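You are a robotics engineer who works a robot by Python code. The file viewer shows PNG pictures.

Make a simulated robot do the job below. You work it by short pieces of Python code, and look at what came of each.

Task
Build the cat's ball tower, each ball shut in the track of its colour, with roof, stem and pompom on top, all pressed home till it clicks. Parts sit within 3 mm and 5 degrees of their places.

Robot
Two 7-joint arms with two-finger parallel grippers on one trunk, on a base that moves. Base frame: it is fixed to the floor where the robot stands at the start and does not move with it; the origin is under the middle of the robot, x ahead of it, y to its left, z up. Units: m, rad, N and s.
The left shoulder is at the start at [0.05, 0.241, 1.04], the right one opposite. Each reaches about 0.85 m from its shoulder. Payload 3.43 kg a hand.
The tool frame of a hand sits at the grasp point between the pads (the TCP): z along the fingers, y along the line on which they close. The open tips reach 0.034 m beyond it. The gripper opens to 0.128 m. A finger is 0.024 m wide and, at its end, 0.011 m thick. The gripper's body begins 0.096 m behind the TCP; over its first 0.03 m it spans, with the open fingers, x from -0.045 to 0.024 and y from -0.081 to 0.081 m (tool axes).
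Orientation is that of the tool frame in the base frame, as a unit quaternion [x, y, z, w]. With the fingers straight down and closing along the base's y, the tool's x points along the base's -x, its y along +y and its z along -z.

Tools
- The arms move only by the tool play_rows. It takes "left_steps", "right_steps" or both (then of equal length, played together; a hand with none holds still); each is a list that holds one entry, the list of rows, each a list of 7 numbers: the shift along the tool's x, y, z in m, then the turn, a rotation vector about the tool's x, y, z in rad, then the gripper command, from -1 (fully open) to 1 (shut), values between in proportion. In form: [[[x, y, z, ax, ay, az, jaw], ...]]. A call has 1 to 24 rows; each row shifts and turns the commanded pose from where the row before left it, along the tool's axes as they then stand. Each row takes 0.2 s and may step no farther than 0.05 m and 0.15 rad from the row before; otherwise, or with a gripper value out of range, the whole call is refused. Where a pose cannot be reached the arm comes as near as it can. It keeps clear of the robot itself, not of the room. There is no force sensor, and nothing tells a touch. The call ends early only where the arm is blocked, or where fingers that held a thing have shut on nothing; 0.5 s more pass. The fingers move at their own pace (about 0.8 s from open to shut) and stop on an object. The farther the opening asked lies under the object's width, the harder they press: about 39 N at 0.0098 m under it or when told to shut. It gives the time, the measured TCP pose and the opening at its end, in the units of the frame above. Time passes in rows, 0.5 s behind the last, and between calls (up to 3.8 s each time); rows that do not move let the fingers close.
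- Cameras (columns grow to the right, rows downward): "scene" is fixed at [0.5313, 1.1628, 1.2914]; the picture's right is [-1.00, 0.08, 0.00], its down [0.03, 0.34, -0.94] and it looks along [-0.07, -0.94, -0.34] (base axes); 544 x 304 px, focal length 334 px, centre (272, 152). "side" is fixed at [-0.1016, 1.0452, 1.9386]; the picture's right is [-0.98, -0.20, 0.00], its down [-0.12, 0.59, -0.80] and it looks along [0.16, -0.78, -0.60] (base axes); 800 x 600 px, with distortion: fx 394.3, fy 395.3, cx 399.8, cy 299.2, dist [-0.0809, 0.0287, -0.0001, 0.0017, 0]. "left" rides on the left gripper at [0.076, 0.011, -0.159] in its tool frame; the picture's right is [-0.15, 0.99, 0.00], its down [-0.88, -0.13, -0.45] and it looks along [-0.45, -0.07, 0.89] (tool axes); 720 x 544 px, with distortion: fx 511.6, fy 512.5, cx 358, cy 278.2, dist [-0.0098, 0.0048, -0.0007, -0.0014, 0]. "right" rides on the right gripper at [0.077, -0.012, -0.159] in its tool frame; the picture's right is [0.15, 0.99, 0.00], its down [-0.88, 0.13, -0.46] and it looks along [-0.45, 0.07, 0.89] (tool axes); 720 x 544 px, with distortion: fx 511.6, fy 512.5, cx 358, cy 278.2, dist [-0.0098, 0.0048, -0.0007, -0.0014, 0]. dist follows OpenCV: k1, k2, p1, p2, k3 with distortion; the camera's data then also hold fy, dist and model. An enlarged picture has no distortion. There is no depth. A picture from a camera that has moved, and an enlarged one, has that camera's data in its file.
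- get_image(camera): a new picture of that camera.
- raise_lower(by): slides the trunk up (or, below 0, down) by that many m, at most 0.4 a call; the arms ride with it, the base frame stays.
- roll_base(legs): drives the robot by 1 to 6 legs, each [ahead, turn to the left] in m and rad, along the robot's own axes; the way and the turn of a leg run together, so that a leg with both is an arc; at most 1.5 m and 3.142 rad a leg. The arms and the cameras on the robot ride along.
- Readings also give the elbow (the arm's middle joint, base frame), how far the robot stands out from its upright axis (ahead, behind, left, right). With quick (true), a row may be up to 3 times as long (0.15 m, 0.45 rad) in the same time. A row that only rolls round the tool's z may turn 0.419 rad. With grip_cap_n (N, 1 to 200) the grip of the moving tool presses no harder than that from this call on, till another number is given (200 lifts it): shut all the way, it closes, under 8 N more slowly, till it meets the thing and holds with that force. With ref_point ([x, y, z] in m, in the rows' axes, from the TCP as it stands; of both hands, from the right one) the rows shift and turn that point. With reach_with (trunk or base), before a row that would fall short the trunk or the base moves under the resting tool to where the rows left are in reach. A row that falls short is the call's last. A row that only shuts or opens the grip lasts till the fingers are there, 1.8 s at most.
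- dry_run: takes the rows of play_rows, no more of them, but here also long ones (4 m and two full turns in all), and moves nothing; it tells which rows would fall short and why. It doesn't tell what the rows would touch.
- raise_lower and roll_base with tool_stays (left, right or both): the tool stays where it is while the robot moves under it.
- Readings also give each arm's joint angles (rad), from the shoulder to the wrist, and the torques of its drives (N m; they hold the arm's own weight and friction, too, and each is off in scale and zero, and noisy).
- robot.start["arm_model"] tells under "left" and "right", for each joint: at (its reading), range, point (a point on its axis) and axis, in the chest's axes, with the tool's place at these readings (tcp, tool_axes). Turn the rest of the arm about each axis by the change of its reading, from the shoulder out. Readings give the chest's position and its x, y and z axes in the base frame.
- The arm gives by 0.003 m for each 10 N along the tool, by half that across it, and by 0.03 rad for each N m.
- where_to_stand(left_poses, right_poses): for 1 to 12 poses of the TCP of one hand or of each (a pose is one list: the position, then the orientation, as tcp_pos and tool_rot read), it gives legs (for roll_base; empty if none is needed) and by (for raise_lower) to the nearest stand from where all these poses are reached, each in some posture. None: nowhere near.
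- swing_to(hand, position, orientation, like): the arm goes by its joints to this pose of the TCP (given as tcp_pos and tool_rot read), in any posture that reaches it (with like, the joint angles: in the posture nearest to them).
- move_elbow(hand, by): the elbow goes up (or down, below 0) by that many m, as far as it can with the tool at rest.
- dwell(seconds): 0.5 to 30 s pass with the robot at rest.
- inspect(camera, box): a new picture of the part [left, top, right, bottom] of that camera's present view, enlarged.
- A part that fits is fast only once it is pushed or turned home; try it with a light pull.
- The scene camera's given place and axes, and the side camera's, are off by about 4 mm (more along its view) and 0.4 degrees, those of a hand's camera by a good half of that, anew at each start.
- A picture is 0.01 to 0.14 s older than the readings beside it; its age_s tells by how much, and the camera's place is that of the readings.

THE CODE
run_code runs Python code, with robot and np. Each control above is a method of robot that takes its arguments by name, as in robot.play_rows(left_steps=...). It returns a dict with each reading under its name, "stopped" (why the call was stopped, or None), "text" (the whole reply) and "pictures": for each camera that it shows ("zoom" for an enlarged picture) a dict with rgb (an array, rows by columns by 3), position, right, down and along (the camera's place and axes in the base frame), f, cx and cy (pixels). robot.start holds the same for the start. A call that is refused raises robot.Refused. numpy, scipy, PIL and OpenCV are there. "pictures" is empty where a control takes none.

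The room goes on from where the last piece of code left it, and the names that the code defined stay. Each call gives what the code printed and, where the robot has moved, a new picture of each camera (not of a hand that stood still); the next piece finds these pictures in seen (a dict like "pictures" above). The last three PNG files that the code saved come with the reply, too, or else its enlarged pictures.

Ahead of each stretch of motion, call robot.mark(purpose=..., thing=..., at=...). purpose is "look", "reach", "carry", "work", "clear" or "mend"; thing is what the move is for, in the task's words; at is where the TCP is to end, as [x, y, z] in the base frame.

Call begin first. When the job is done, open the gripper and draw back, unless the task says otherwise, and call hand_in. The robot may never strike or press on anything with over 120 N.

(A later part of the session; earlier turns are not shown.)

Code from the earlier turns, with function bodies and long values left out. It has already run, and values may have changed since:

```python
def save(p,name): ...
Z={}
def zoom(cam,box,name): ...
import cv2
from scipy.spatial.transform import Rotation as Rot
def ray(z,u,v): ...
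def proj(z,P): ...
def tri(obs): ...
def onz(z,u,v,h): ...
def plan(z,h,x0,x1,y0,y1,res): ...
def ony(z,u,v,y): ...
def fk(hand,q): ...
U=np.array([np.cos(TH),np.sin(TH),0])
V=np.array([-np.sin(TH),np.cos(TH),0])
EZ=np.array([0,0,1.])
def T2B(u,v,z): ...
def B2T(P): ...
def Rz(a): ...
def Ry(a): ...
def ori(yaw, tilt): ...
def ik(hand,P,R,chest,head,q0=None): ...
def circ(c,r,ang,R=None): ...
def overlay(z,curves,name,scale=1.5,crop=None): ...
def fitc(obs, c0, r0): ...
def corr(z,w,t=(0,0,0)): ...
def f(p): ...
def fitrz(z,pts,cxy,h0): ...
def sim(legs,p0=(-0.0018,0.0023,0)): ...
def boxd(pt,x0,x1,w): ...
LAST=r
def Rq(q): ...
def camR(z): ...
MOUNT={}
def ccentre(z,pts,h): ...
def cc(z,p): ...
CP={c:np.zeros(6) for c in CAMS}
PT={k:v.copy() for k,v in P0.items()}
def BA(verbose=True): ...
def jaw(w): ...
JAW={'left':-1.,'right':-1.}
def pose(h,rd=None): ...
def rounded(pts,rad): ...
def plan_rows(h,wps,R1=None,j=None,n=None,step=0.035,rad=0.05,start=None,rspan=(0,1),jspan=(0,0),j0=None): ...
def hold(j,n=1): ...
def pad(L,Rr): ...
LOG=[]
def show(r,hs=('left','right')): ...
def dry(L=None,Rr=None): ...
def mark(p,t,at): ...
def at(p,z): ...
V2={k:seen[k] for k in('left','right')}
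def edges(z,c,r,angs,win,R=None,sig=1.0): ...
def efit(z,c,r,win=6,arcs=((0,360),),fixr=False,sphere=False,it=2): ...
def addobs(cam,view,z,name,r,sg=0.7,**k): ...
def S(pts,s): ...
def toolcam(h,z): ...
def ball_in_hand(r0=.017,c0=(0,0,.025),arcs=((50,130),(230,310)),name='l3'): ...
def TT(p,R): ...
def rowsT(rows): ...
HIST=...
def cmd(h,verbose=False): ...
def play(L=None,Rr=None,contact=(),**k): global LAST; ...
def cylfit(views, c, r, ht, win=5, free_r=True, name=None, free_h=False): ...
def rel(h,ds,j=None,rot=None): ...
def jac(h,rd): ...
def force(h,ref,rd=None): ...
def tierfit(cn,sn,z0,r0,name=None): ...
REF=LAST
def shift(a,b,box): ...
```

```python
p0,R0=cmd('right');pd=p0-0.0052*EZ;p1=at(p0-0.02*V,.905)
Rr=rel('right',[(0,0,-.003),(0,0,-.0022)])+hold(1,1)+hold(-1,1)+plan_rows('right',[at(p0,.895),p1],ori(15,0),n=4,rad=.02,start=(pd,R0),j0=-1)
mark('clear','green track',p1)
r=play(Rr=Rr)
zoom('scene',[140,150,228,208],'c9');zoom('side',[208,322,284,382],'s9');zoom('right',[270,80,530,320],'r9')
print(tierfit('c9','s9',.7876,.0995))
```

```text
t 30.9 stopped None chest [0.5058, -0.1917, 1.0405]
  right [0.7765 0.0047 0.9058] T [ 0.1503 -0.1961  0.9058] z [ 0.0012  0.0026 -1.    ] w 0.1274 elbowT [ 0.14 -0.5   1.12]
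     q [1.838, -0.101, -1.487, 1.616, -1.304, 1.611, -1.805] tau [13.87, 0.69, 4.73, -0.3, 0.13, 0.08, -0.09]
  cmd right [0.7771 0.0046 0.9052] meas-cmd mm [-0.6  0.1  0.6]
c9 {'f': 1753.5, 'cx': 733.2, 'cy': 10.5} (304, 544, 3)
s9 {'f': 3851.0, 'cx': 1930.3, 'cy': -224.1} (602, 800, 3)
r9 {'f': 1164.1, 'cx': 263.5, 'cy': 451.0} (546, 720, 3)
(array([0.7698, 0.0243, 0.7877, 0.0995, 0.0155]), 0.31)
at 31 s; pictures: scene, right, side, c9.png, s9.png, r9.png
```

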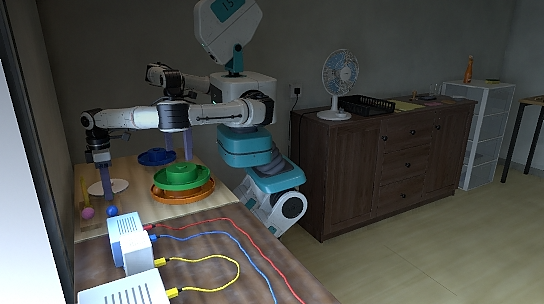

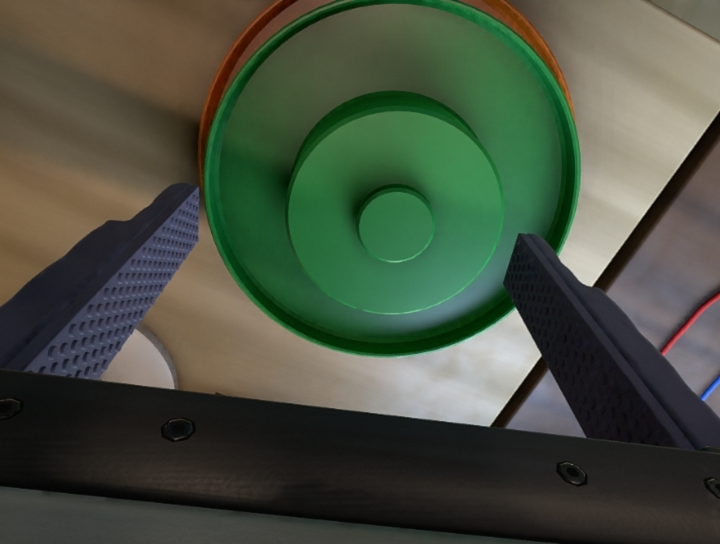

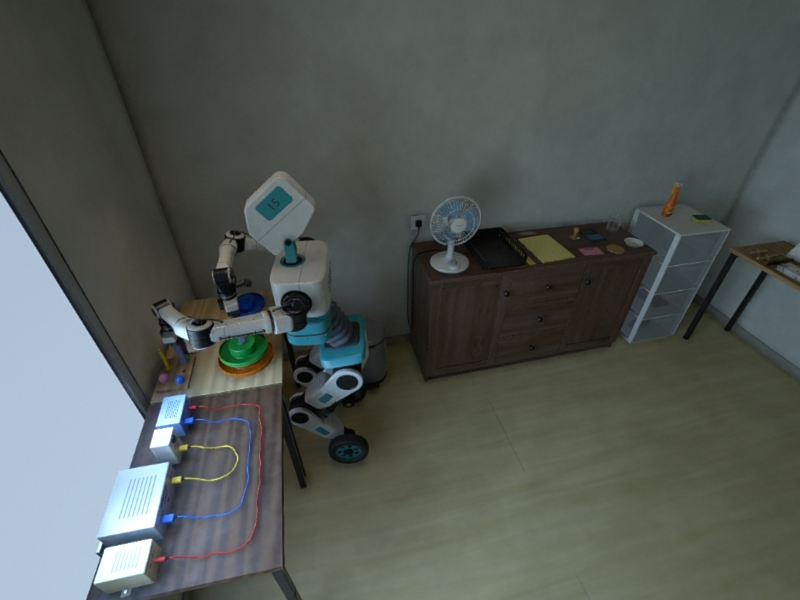

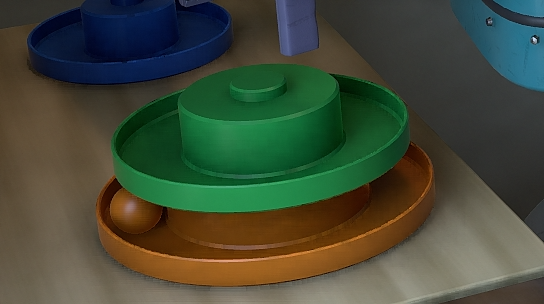

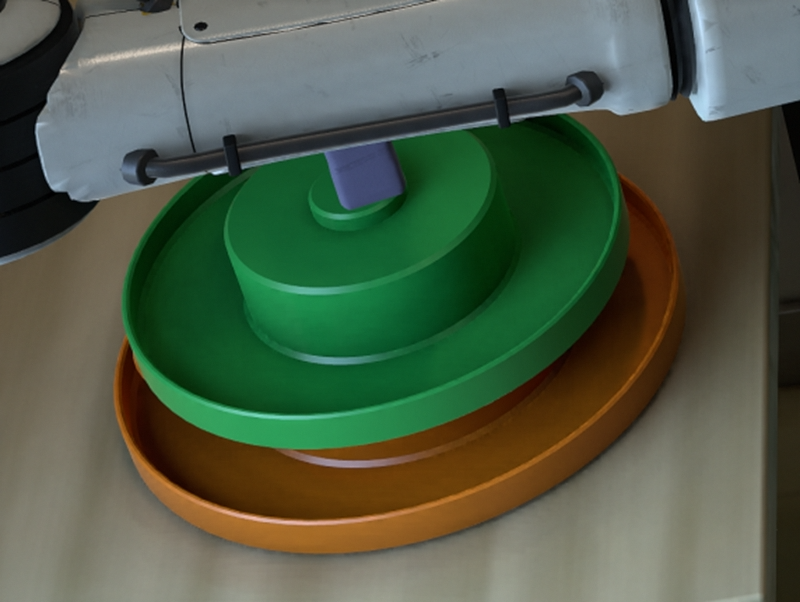

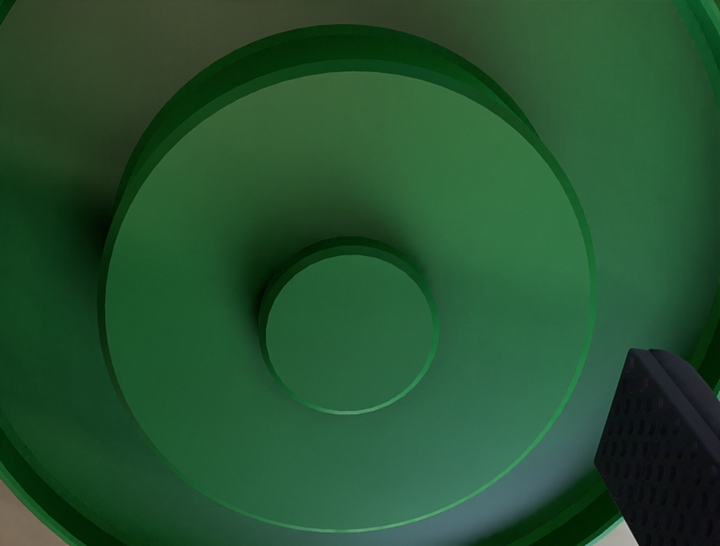

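```python
z=cc(Z['r9'],CP['right'])
print(ccentre(z,[(350,255),(348,411),(266,333),(433,332)],.8388)[1],ccentre(z,[(350,71),(345,529),(105,308),(590,295)],.8308)[1])
z=cc(Z['r_bin'],CP['right']);print([B2T(onz(z,*p,0)) for p in[(122,373),(215,545)]])
z=cc(Z['s_bin'],CP['side']);print([B2T(onz(z,*p,0)) for p in[(0,461),(211,432)]])
z=cc(V2['right'],CP['right']);print([B2T(onz(z,*p,0)) for p in[(0,268),(110,203)]])
def ikq(h,P,R,rd=None):
    rd=rd or LAST;A=np.array(rd['chest axes']);q,e,pts=ik(h,P,R,np.array(rd['chest position']),np.arctan2(A[0,1],A[0,0]),rd[h+'_joint angles']);print(h,q.round(2),round(e,4),'elbow',B2T(pts[3]).round(3))
for zz in(.86,.79): ikq('right',at(PT['bl_peg'],zz),ori(0,0))
print(LAST['stands out'],LOG[1]['stands out'],Rz(-.2925)@(np.array(LOG[1]['right_elbow'])-np.r_[LOG[1]['robot x, y, heading'][:2],0]))
cb_=ball_in_hand(name='l9')
```

```text
[0.7691 0.0225 0.0174] [0.7691 0.0224 0.0518]
[array([-0.2911, -0.882 ,  0.    ]), array([-0.1545, -0.8837,  0.    ])]
[array([-0.1517, -0.8839,  0.    ]), array([-0.3088, -0.8782, -0.    ])]
[array([ 0.8383, -1.2939,  0.    ]), array([ 0.6694, -1.0242,  0.    ])]
right [ 1.75  1.01 -1.59  2.1  -1.42  1.64 -2.19] 0.0 elbow [-0.018 -0.781  1.072]
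right [ 1.66  1.01 -1.72  2.12 -1.57  1.48 -2.18] 0.0 elbow [-0.017 -0.782  1.053]
[0.609, 0.28, 0.416, 0.297] [0.626, 0.28, 0.461, 0.427] [ 0.3364 -0.3577  1.0444]
l9 {'f': 1999.4, 'cx': 371.5, 'cy': 422.2} (546, 720, 3)
ball in tool [ 0.0008 -0.      0.0253] 0.01818767356212899 0.9116448349352021 by size [0.0058 0.0008 0.0134]
at 31 s; pictures: l9.png
```

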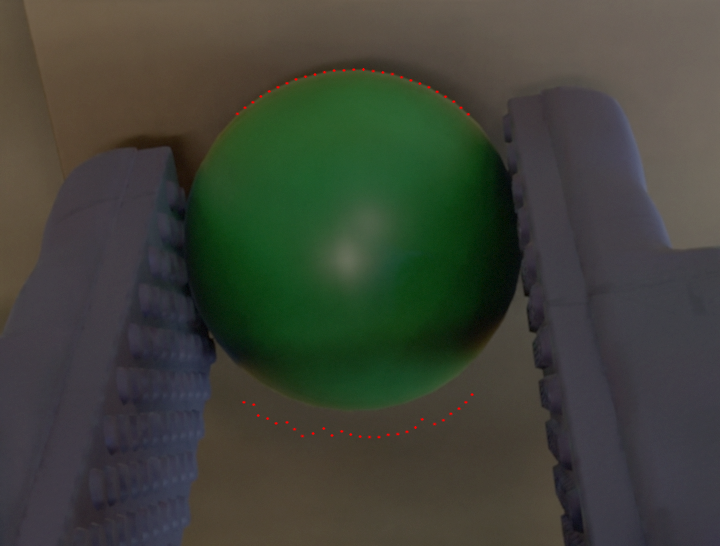

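```python
AX=np.array([.7692,.0230,0])
pl=at(AX+(0.075+.001)*U,.8352);st=cmd('left')
L=hold(JAW['left'],2)+plan_rows('left',[at(st[0],.89),at(pl,.90),pl],ori(0,0),rad=.04,n=14,start=st)
st=cmd('right');gr=at(PT['bl_peg'],.7875)
Rr=plan_rows('right',[at(gr,.895),gr],ori(-5,0),jaw(.1),rad=.05,n=17,start=st,rspan=(0,.8),jspan=(.1,.5))+hold(1,1)
d=robot.dry_run(**pad(L,Rr));print(d['text'])
if 'every row is in reach' in d['text']:
    mark('carry','green ball',pl);r=play(L,Rr);print(pl,gr,r['stands out'])
    zoom('scene',[140,150,228,208],'c10');zoom('right',[220,100,500,370],'r10');zoom('left',[150,0,560,300],'l10')
```

```text
every row is in reach
t 35.8 stopped None chest [0.506, -0.1906, 1.039]
  left [0.8378 0.0556 0.8349] T [ 0.2273 -0.1754  0.8349] z [ 0.002   0.0004 -1.    ] w 0.0324 elbowT [0.17 0.12 1.1 ]
     q [1.848, 0.691, -1.782, 2.035, -1.395, 1.449, -1.691] tau [11.83, -0.63, 6.36, -1.28, 0.01, -0.18, 0.01]
  right [ 0.9398 -0.3073  0.7876] T [ 0.1683 -0.5477  0.7876] z [-0.0027  0.0036 -1.    ] w 0.0768 elbowT [-0.02 -0.78  1.04]
     q [1.604, 1.023, -1.665, 2.124, -1.59, 1.503, -2.091] tau [12.13, -0.73, 4.63, 0.88, 0.03, 0.14, 0.0]
  cmd left [0.8382 0.0549 0.8351] meas-cmd mm [-0.4  0.7 -0.2]
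  cmd right [ 0.9414 -0.307   0.7875] meas-cmd mm [-1.6 -0.3  0.1]
[0.8382 0.0548 0.8352] [ 0.9417 -0.3069  0.7875] [0.436, 0.28, 0.487, 0.557]
c10 {'f': 1753.5, 'cx': 733.2, 'cy': 10.5} (304, 544, 3)
r10 {'f': 1035.2, 'cx': 355.4, 'cy': 360.4} (546, 720, 3)
l10 {'f': 896.1, 'cx': 364.2, 'cy': 488.8} (546, 720, 3)
at 36 s; pictures: scene, right, left, side, c10.png, r10.png, l10.png
```

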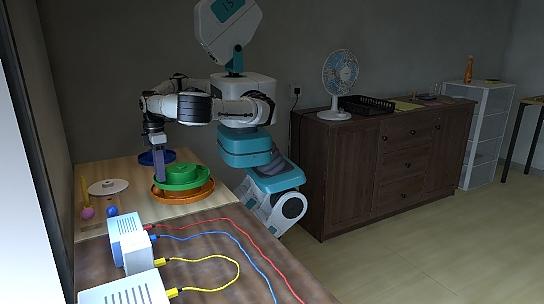

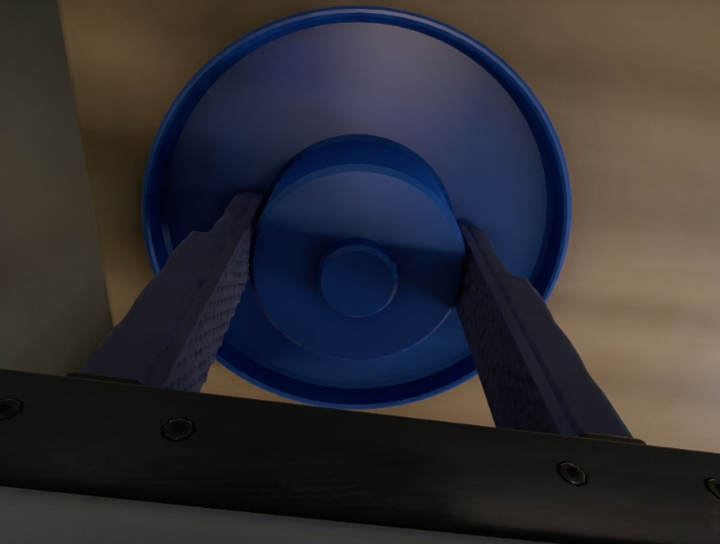

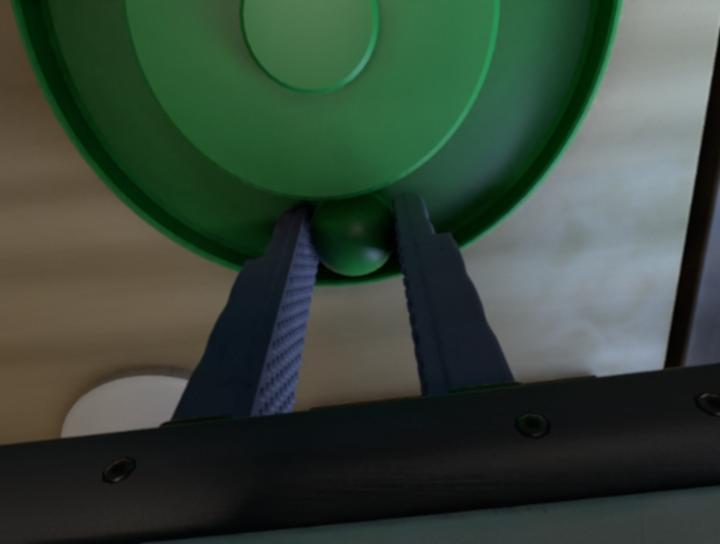

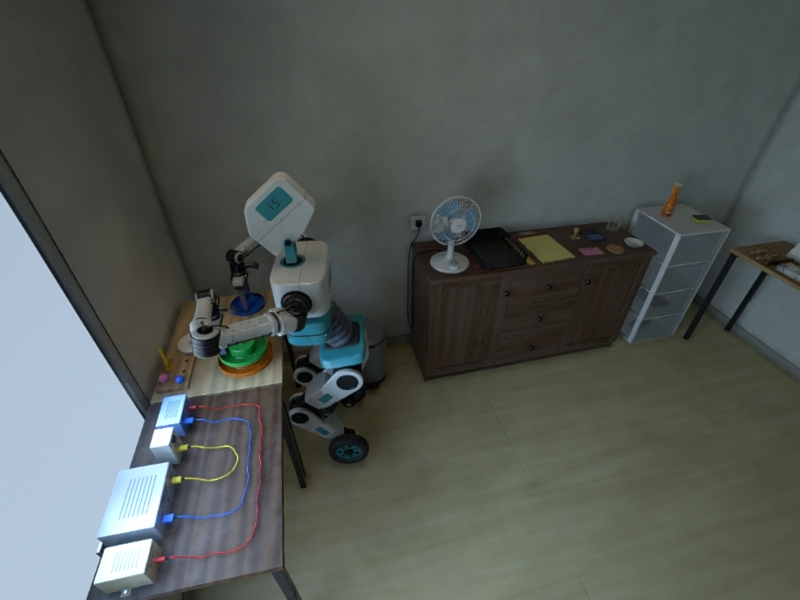

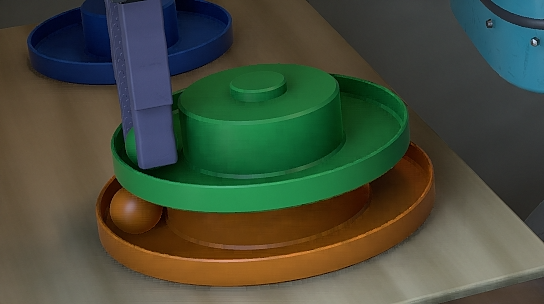

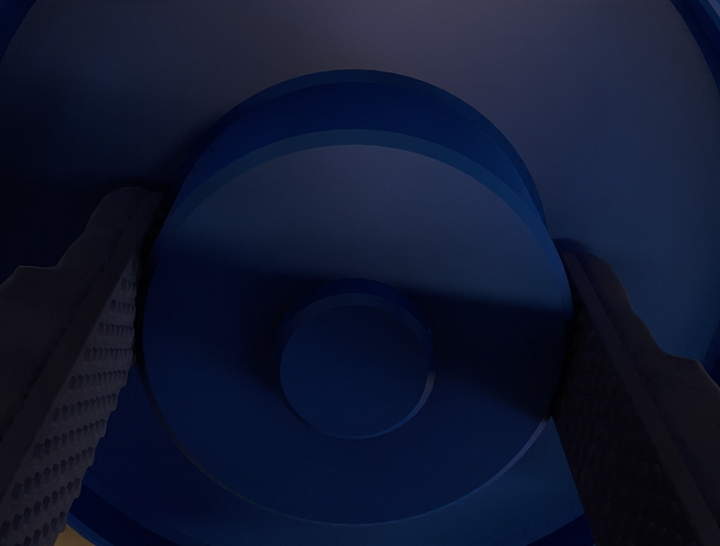

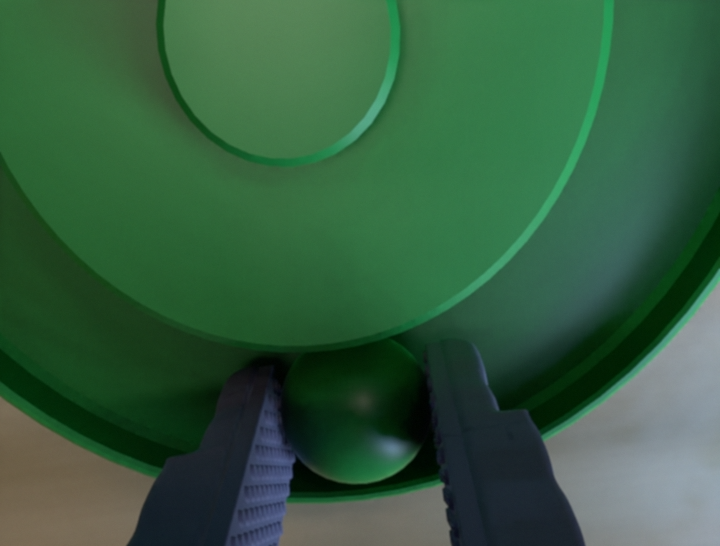

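```python
z=cc(Z['l10'],CP['left']);print('peg by left',ccentre(z,[(165,20),(180,88),(225,141),(285,158),(345,135),(380,82),(390,25)],.8388)[1])
z=toolcam('right',Z['r10'])
print('blue in tool',ccentre(z,[(355,306),(352,437),(281,372),(429,372)],-.0064)[1],ccentre(z,[(355,144),(350,523),(143,335),(565,340),(510,463),(185,453)],.0016)[1])
p0,R0=cmd('left');p1=at(p0+0.02*U,.905)
L=hold(jaw(.042),1)+plan_rows('left',[at(p0,.89),p1],ori(0,0),rad=.02,n=4,start=(p0,R0),j0=jaw(.042))
mark('clear','green ball',p1)
r=play(L)
```

```text
peg by left [0.7701 0.0242 0.0172]
blue in tool [-0.0009  0.0001  0.0125] [-0.0009 -0.0002  0.0371]
t 37.7 stopped None chest [0.5059, -0.1909, 1.0389]
  left [0.8564 0.0643 0.9055] T [ 0.2478 -0.1753  0.9055] z [ 0.002   0.0004 -1.    ] w 0.0416 elbowT [0.16 0.11 1.13]
     q [1.951, 0.672, -1.7, 1.908, -1.255, 1.578, -1.785] tau [12.63, -0.9, 6.61, -2.02, -0.05, -0.13, 0.07]
  cmd left [0.8563 0.0633 0.905 ] meas-cmd mm [0.1 1.  0.5]
at 38 s; pictures: scene, left, side
```

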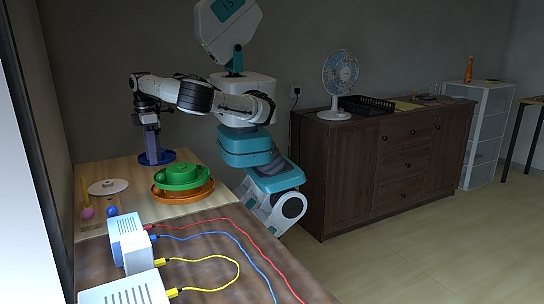

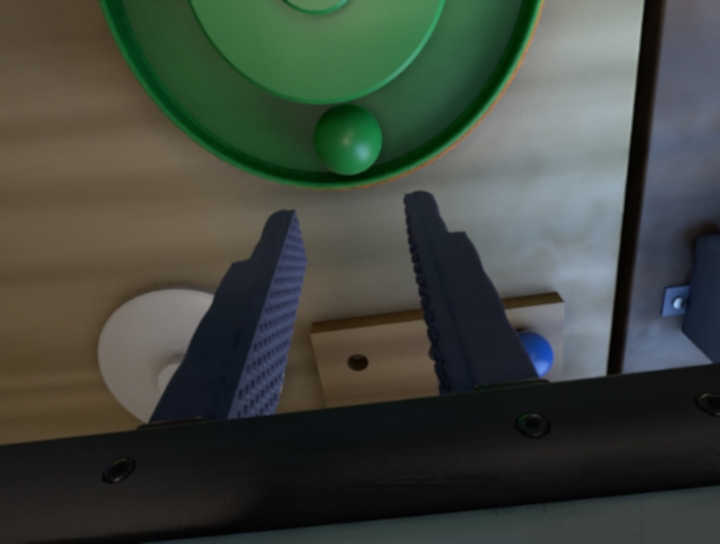

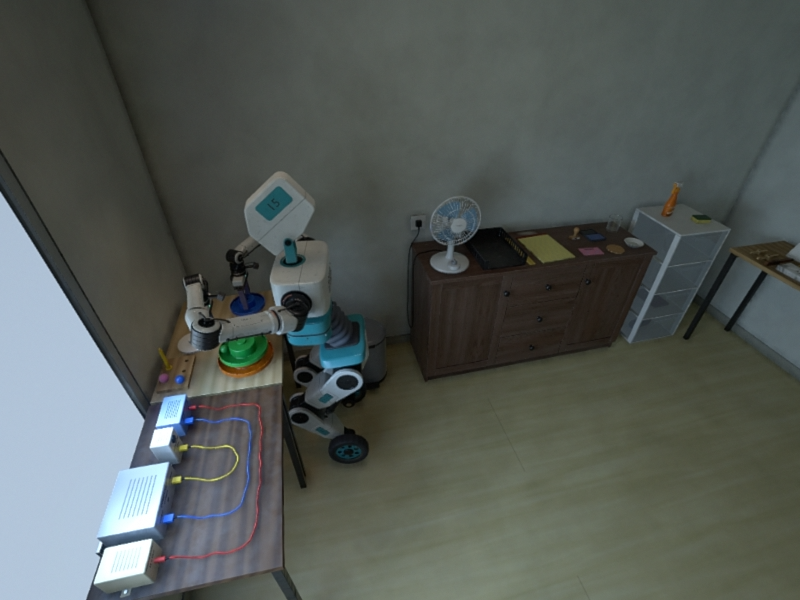

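```python
gl=at(PT['bball']+.0005*U,.798);st=cmd('left')
L=plan_rows('left',[at(gl,.88),gl],ori(0,0),jaw(.05),rad=.045,n=12,start=st)+hold(jaw(.05),1)+hold(jaw(.028),1)
st=cmd('right');pr=np.array([.7683,.0222,.895])
Rr=plan_rows('right',[at(st[0],.85),at(st[0]+.1*V,.918),at(pr,.918),pr],ori(15,0),rad=.045,n=18,start=st,rspan=(.12,.9))
d=robot.dry_run(**pad(L,Rr));print(d['text'])
if 'every row is in reach' in d['text']:
    mark('carry','blue track',at(pr,.8776));r=play(L,Rr);print(gl,pr)
    zoom('scene',[135,138,235,208],'c11');zoom('side',[203,318,283,380],'s11');zoom('right',[110,0,600,370],'r11')
    print(tierfit('c11','s11',.850,.0845))
```

```text
every row is in reach
t 38.9 stopped stopped in row 4 (right hand): the held thing left the tool; the commanded pose is now the measured one chest [0.5057, -0.1907, 1.0415]
  left [0.8969 0.126  0.8935] T [ 0.3104 -0.1362  0.8935] z [ 0.  0. -1.] w 0.0505 elbowT [0.16 0.13 1.12]
     q [1.911, 0.719, -1.744, 1.724, -1.309, 1.587, -2.018] tau [13.58, -1.02, 6.79, -1.31, -0.13, -0.24, 0.07]
  right [ 0.9293 -0.283   0.8673] T [ 0.1689 -0.5213  0.8673] z [ 0.0079  0.0015 -1.    ] w 0.0194 elbowT [ 0.   -0.77  1.07]
     q [1.735, 0.937, -1.546, 2.115, -1.414, 1.653, -2.039] tau [11.86, -0.83, 4.42, 0.1, 0.1, -0.11, -0.11]
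  cmd left [0.9469 0.2098 0.8086] meas-cmd mm [-50.  -83.8  84.9]
  cmd right [ 0.7887 -0.0167  0.8943] meas-cmd mm [ 140.6 -266.3  -27. ]
t: 38.9
left_tcp_pos: [0.8969, 0.126, 0.8935]
left_tool_rot: [-0.213, 0.977, 0.0, 0.0]
left_grip_width: 0.0505
left_joint angles: [1.911, 0.719, -1.744, 1.724, -1.309, 1.587, -2.018]
left_joint torques: [13.58, -1.02, 6.79, -1.31, -0.13, -0.24, 0.07]
left_elbow: [0.6514, 0.3042, 1.1187]
right_tcp_pos: [0.9293, -0.283, 0.8673]
right_tool_rot: [-0.187, 0.982, 0.0, 0.004]
right_grip_width: 0.0194
right_joint angles: [1.735, 0.937, -1.546, 2.115, -1.414, 1.653, -2.039]
right_joint torques: [11.86, -0.83, 4.42, 0.1, 0.1, -0.11, -0.11]
right_elbow: [0.8818, -0.5789, 1.0745]
left joints allow a turn about the tool's z of: [0.873, -5.236]
right joints allow a turn about the tool's z of: [5.061, -0.873]
trunk travel left (down, up): [-0.213, 0.188]
robot x, y, heading: [0.5058, -0.1943, 0.29]
stands out: [0.512, 0.28, 0.496, 0.538]
chest position: [0.5057, -0.1907, 1.0415]
chest axes: [[0.9575, 0.2885, 0.0001], [-0.2885, 0.9575, 0.0003], [0.0, -0.0004, 1.0]]
stopped in row 4 (right hand): the held thing left the tool; the commanded pose is now the measured one
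[0.953  0.2188 0.798 ] [0.7683 0.0222 0.895 ]
c11 {'f': 1452.9, 'cx': 649.8, 'cy': 60.8} (304, 544, 3)
s11 {'f': 3726.2, 'cx': 1910.4, 'cy': -178.7} (602, 800, 3)
r11 {'f': 749.4, 'cx': 363.4, 'cy': 408.8} (546, 720, 3)
(array([0.769 , 0.0239, 0.8475, 0.0845, 0.0155]), 1.07)
at 39 s; pictures: scene, right, left, side, c11.png, s11.png, r11.png
```

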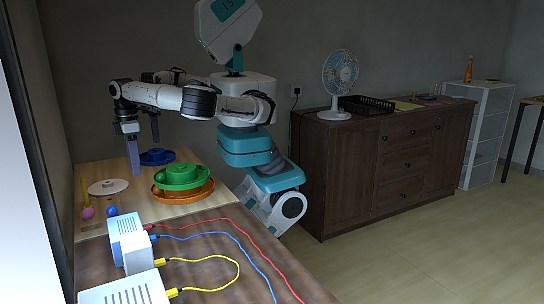

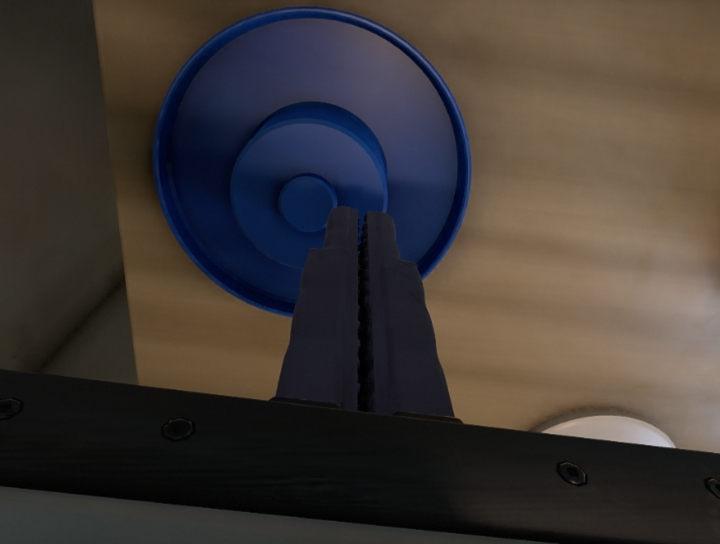

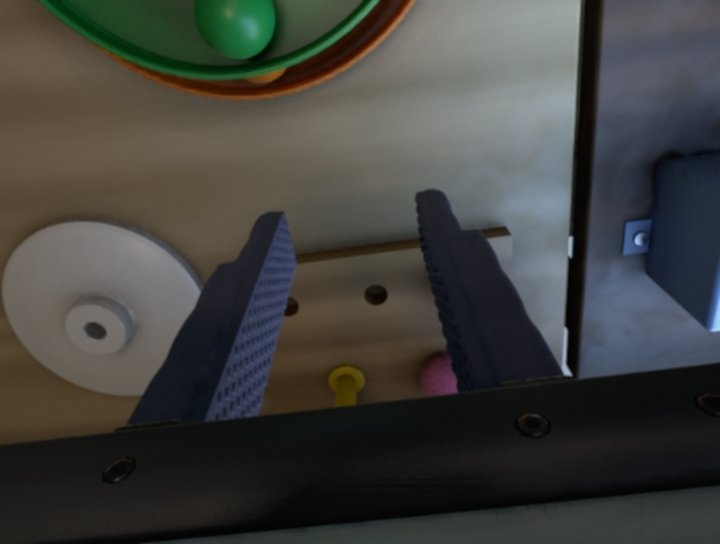

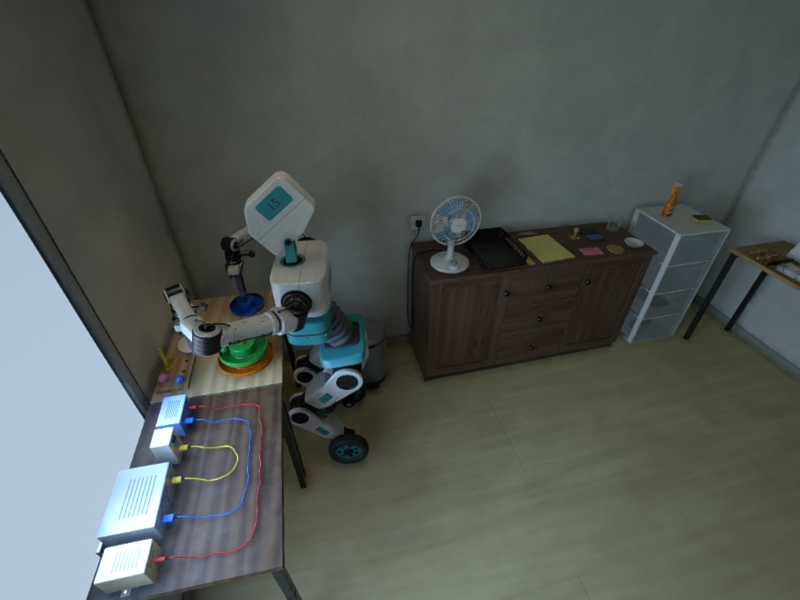

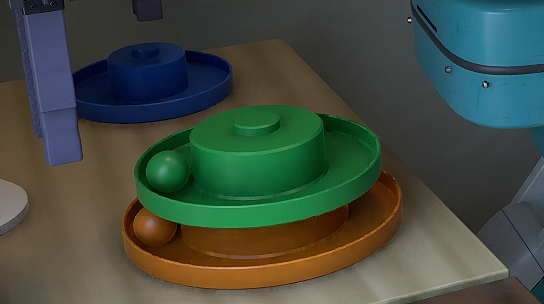

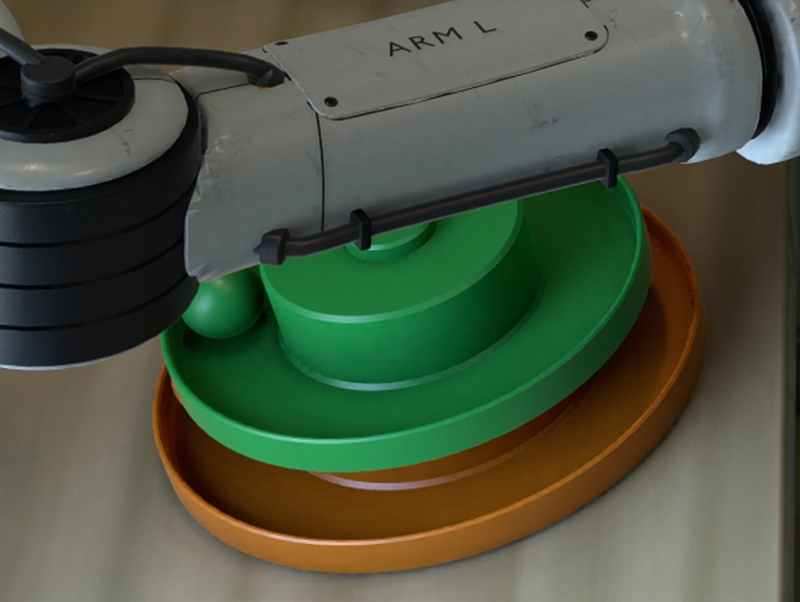

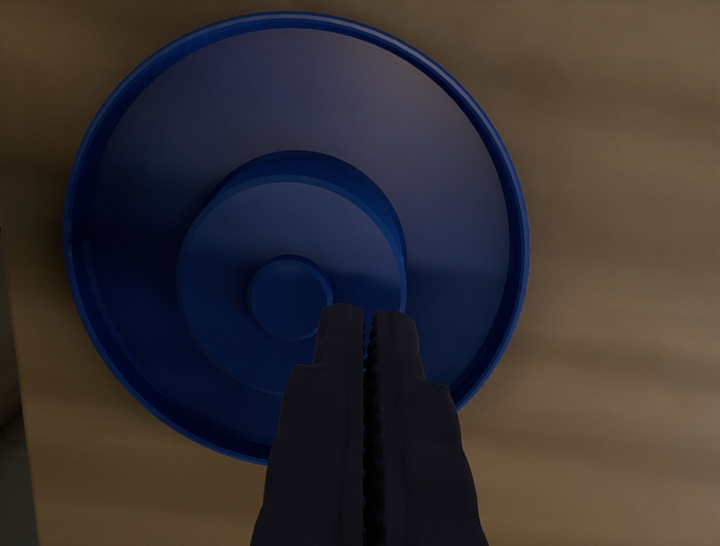

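```python
print(np.round(Rr[:5],4))
for h in HIST: HIST[h]=[(np.eye(4),LAST,1)]
print([(x['t'],x['right_grip_width'],x['right_joint torques']) for x in LOG[-3:]])
print(seen['right']['position'],Z['r11']['position'],pose('right')[0]+pose('right')[1]@MOUNT['right'][1])
zoom('right',[210,90,430,280],'r12');zoom('scene',[78,140,182,185],'c12');zoom('side',[180,285,270,335],'s12')
print(shift('c_gb','c12',(310,70,520,140)),shift('s_gb','s12',(560,200,760,300)))
```

```text
[[ 0.      0.     -0.0112 -0.      0.     -0.      1.    ]
 [ 0.0001  0.0012 -0.0224  0.      0.      0.      1.    ]
 [ 0.0008  0.0092 -0.0263  0.     -0.     -0.0063  1.    ]
 [ 0.0015  0.018  -0.0213  0.     -0.     -0.0273  1.    ]
 [ 0.0012  0.0228 -0.0162  0.     -0.     -0.0273  1.    ]]
[(35.8, 0.0768, [12.13, -0.73, 4.63, 0.88, 0.03, 0.14, 0.0]), (37.7, 0.0768, [11.64, -0.7, 4.54, 0.79, 0.19, -0.02, -0.09]), (38.9, 0.0194, [11.86, -0.83, 4.42, 0.1, 0.1, -0.11, -0.11])]
[ 0.8624 -0.321   1.0256] [ 0.8624 -0.321   1.0256] [ 0.8612 -0.3226  1.0268]
r12 {'f': 1472.8, 'cx': 468.9, 'cy': 541.1} (546, 720, 3)
c12 {'f': 1749.9, 'cx': 1014.8, 'cy': 97.1} (304, 544, 3)
s12 {'f': 3328.9, 'cx': 1907.4, 'cy': 207.1} (602, 800, 3)
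(array([2.9, 0.6]), 0.79) (array([-5. ,  4.1]), 0.92)
at 39 s; pictures: r12.png, c12.png, s12.png
```

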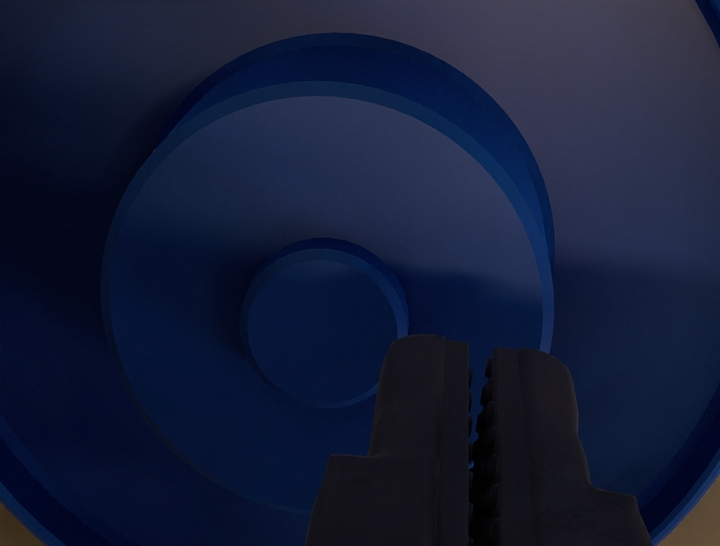

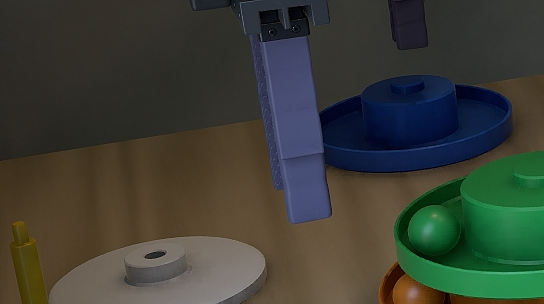

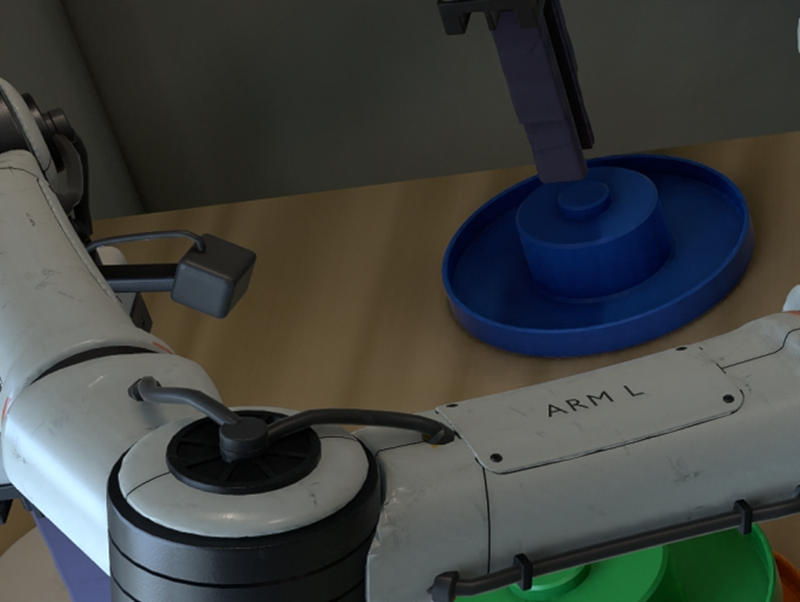

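```python
z=cc(Z['r12'],CP['right'])
a=ccentre(z,[(325,261),(247,325),(398,335),(325,404)],.7938)[1];b=ccentre(z,[(325,96),(542,330),(110,285),(290,510)],.7858)[1];print(a,b)
c=onz(cc(Z['s12'],CP['side']),583.5,196.5,.7938);print(c)
bp=(a[:2]+b[:2]+c[:2])/3
def campose(h,z):
    R=camR(z)@MOUNT[h][0].T;R=Rot.from_matrix(R).as_matrix();return z['position']-R@MOUNT[h][1],R
print(campose('right',Z['r12'])[0],campose('left',seen['left'])[0])
gr=at(bp,.7835);st=campose('right',Z['r12'])
Rr=plan_rows('right',[at(gr,.845)],ori(-5,0),jaw(.104),n=4,start=st)+plan_rows('right',[gr],None,jaw(.104),n=6,start=(at(gr,.845),ori(-5,0)))+hold(1,1)
L=plan_rows('left',[at(gl,.87),gl],ori(0,0),jaw(.05),rad=.04,n=9,start=campose('left',seen['left']))+hold(jaw(.05),1)+hold(jaw(.028),1)
d=robot.dry_run(**pad(L,Rr));print(d['text'])
```

```text
[ 0.943  -0.3025  0.0125] [ 0.9432 -0.3024  0.0371]
[ 0.9424 -0.3013  0.7938]
[ 0.9302 -0.2814  0.866 ] [0.8952 0.1252 0.895 ]
every row is in reach
at 39 s; pictures: scene, side
```

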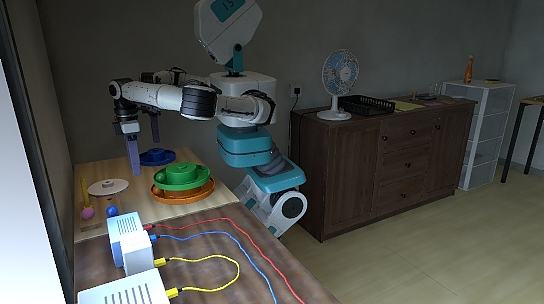

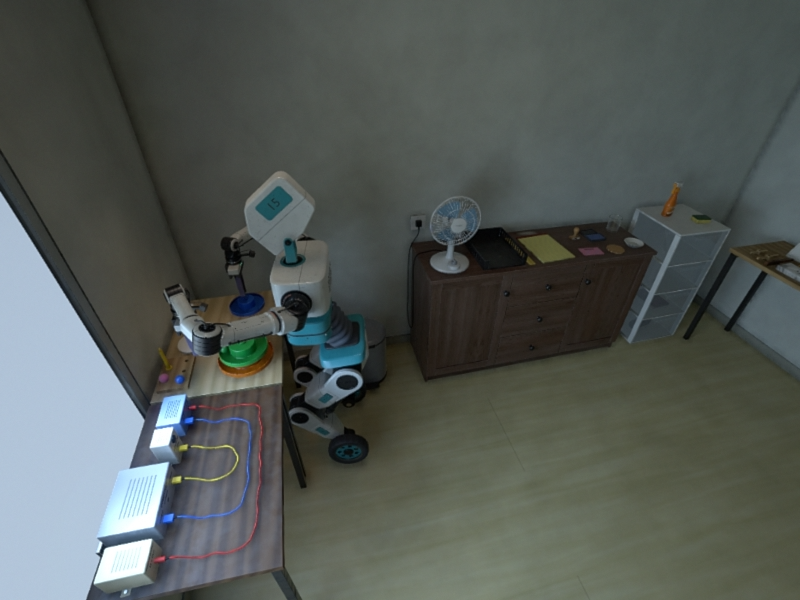

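```python
for h in HIST: HIST[h]=[(np.eye(4),LAST,0)]
mark('mend','blue track',gr);r=play(L,Rr);print(gl,gr)
zoom('right',[220,100,500,370],'r13')
```

```text
t 42.5 stopped None chest [0.5057, -0.1904, 1.0415]
  left [0.9542 0.2182 0.7966] T [ 0.401  -0.0763  0.7966] z [ 0.002   0.0004 -1.    ] w 0.0327 elbowT [0.17 0.12 1.07]
     q [1.709, 0.705, -1.82, 1.375, -1.436, 1.435, -2.354] tau [15.15, -0.21, 6.78, -1.09, -0.03, -0.17, 0.03]
  right [ 0.941  -0.3038  0.7843] T [ 0.1709 -0.5451  0.7843] z [ 0.0039  0.0007 -1.    ] w 0.0767 elbowT [-0.02 -0.78  1.04]
     q [1.562, 1.011, -1.634, 2.115, -1.614, 1.511, -2.086] tau [12.26, -0.39, 4.47, 1.09, 0.09, 0.0, -0.06]
  cmd left [0.9542 0.2182 0.7966] meas-cmd mm [0. 0. 0.]
  cmd right [ 0.941  -0.3038  0.7843] meas-cmd mm [0. 0. 0.]
[0.953  0.2188 0.798 ] [ 0.9429 -0.3021  0.7835]
r13 {'f': 1035.2, 'cx': 355.4, 'cy': 360.4} (546, 720, 3)
at 43 s; pictures: scene, right, left, side, r13.png
```

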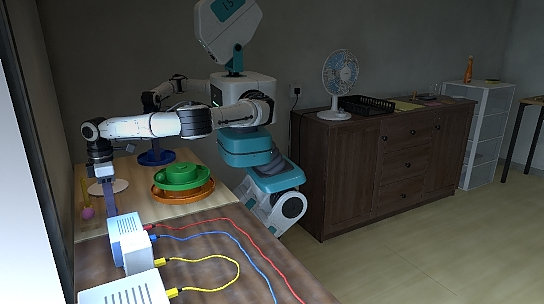

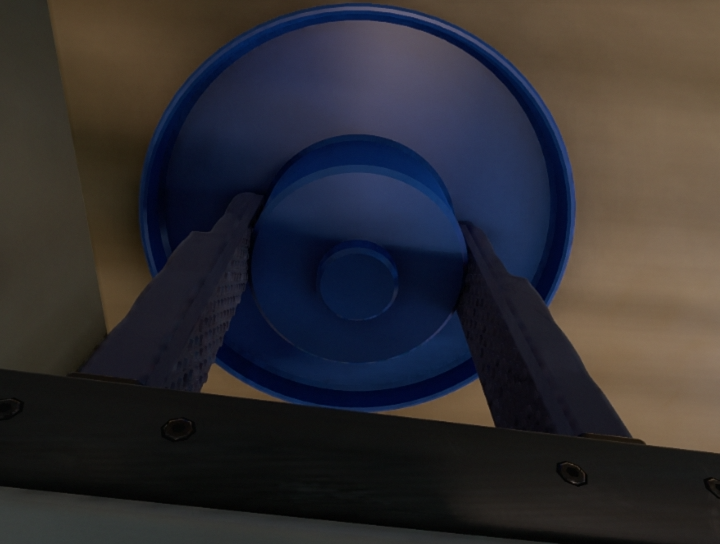

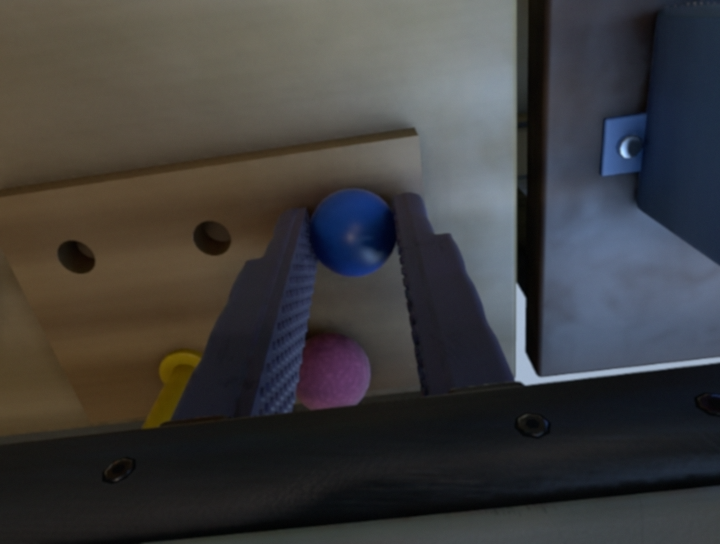

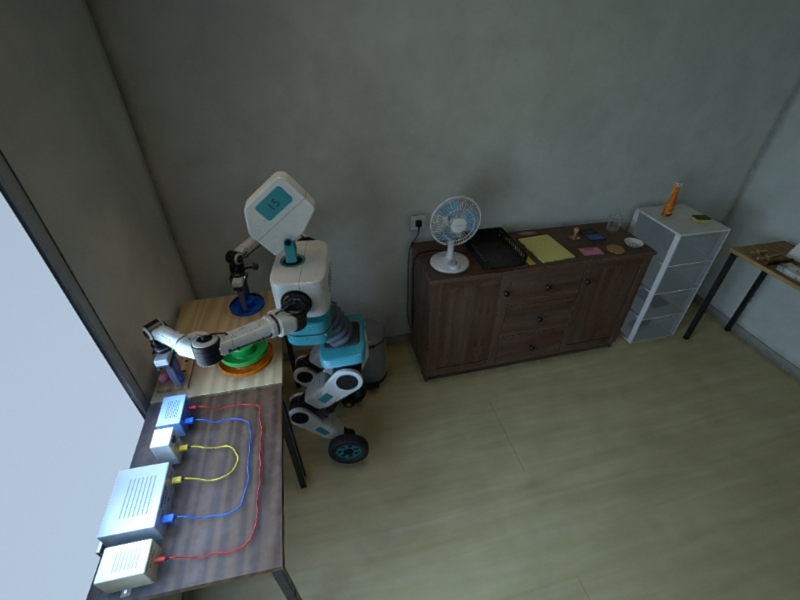

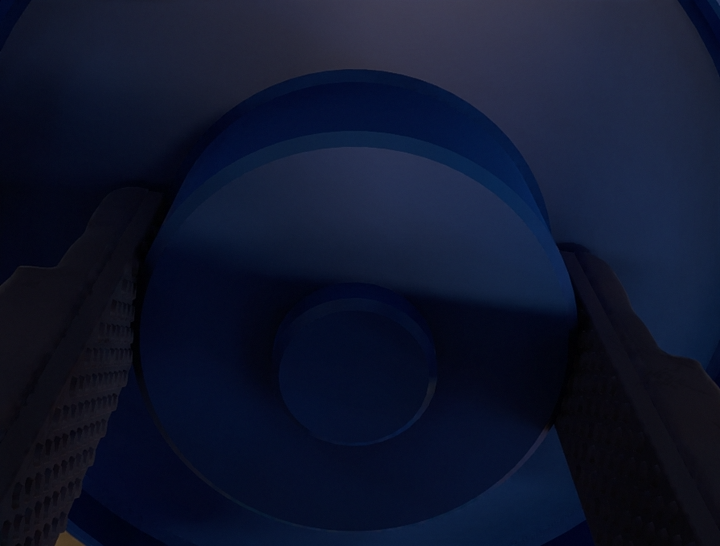

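```python
REF=LAST
mark('mend','blue track',cmd('right')[0]+.025*EZ)
r=play(Rr=rel('right',[(0,0,.003),(0,0,.005),(0,0,.006),(0,0,.006),(0,0,.005)]));print('F',force('right',REF))
zoom('right',[220,100,500,370],'r14');print(shift('r13','r14',(200,50,520,250)))
```

```text
t 43.9 stopped None chest [0.5058, -0.1904, 1.0415]
  right [ 0.9427 -0.3043  0.8098] T [ 0.1722 -0.5462  0.8098] z [ 0.0039  0.0007 -1.    ] w 0.0767 elbowT [-0.02 -0.78  1.04]
     q [1.604, 1.009, -1.597, 2.115, -1.557, 1.56, -2.087] tau [12.96, -0.99, 5.02, 0.66, 0.15, 0.09, -0.02]
  cmd right [ 0.9419 -0.3041  0.8095] meas-cmd mm [ 0.8 -0.2  0.3]
F [0.7 1.  1.2]
r14 {'f': 1035.2, 'cx': 355.4, 'cy': 360.4} (546, 720, 3)
(array([0., 0.]), 1.0)
at 44 s; pictures: scene, right, side, r14.png
```

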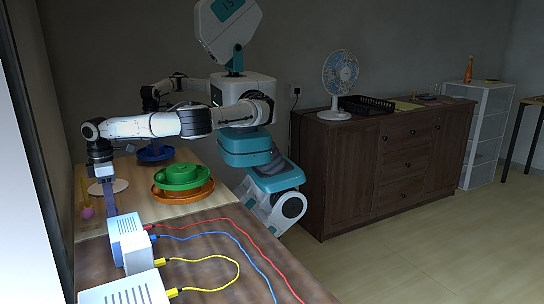

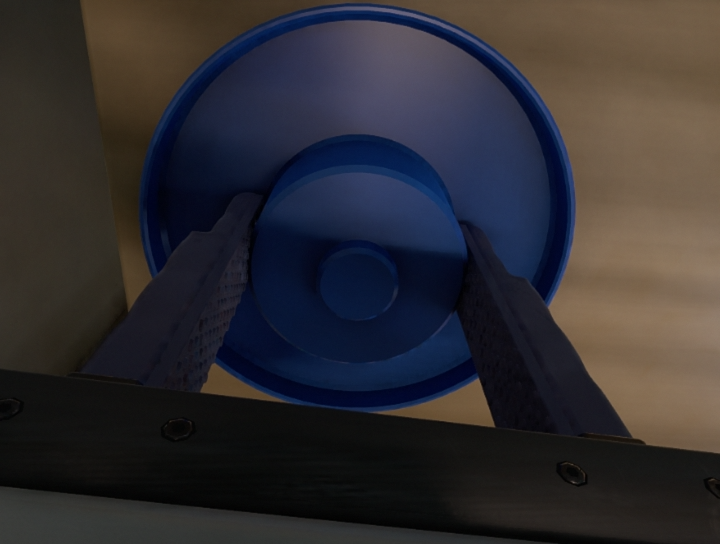

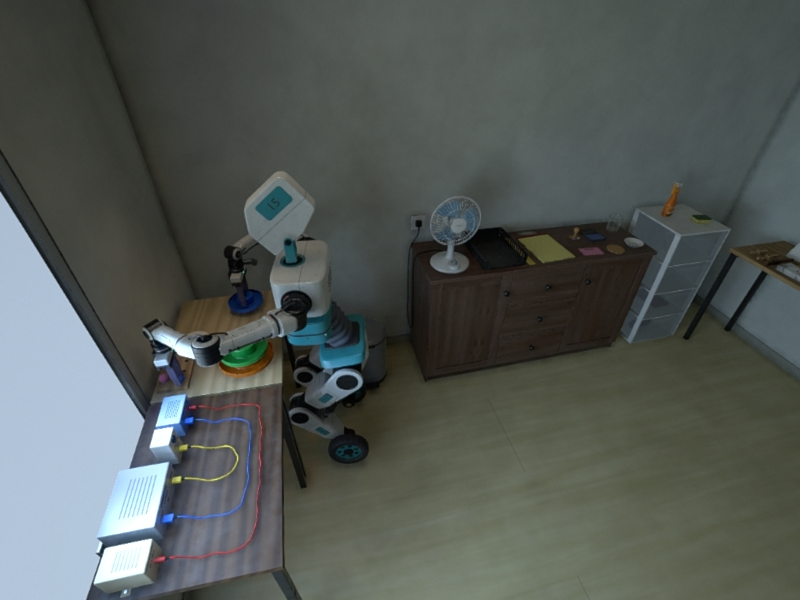

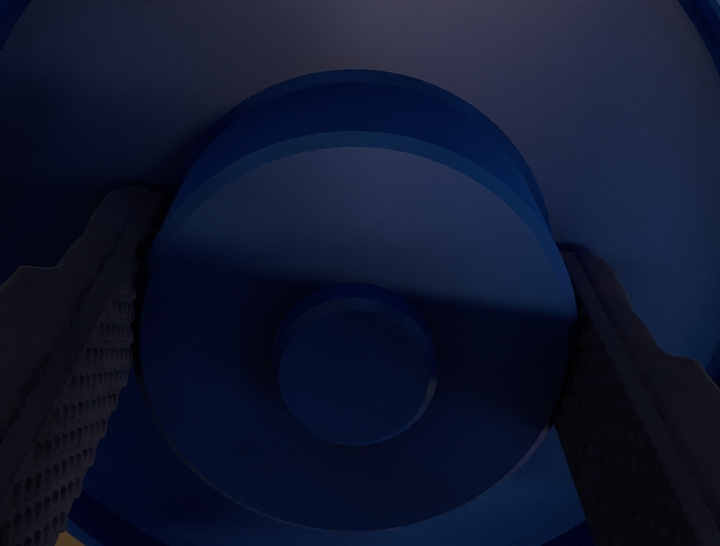

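```python
z=toolcam('right',Z['r14'])
a=ccentre(z,[(355,147),(350,530),(141,338),(568,343),(515,466),(182,457)],-.0014)[1];print('blue in tool',a)
st=cmd('right');R1=Rz(np.radians(20))@st[1]
pr=np.array([.7691,.0228,.892])-R1@np.array([a[0],a[1],0])
Rr=plan_rows('right',[at(st[0]+.12*V,.913),at(pr,.913),pr],R1,rad=.05,n=18,start=st,rspan=(.05,.9))
d=robot.dry_run(**pad(None,Rr));print(d['text'])
if 'every row is in reach' in d['text']:
    mark('carry','blue track',at(pr,.8745));r=play(Rr=Rr);print(pr)
    zoom('scene',[135,138,235,208],'c15');zoom('side',[203,318,283,380],'s15');zoom('right',[110,0,600,370],'r15')
    print(tierfit('c15','s15',.850,.0845))
```

```text
blue in tool [-0.0004 -0.0002  0.037 ]
every row is in reach
t 47.9 stopped None chest [0.5057, -0.1904, 1.0413]
  right [0.7693 0.0243 0.8915] T [ 0.152  -0.1752  0.8915] z [-0.0007  0.0019 -1.    ] w 0.0767 elbowT [ 0.14 -0.48  1.12]
     q [1.815, -0.168, -1.51, 1.555, -1.33, 1.59, -1.805] tau [13.68, 1.58, 5.09, 0.06, -0.01, -0.07, -0.04]
  cmd right [0.7694 0.0235 0.8918] meas-cmd mm [-0.1  0.8 -0.3]
[0.7687 0.0227 0.892 ]
c15 {'f': 1452.9, 'cx': 649.8, 'cy': 60.8} (304, 544, 3)
s15 {'f': 3726.2, 'cx': 1910.4, 'cy': -178.7} (602, 800, 3)
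r15 {'f': 749.4, 'cx': 363.4, 'cy': 408.8} (546, 720, 3)
(array([0.7708, 0.0231, 0.8481, 0.0845, 0.0155]), 0.52)
at 48 s; pictures: scene, right, side, c15.png, s15.png, r15.png
```

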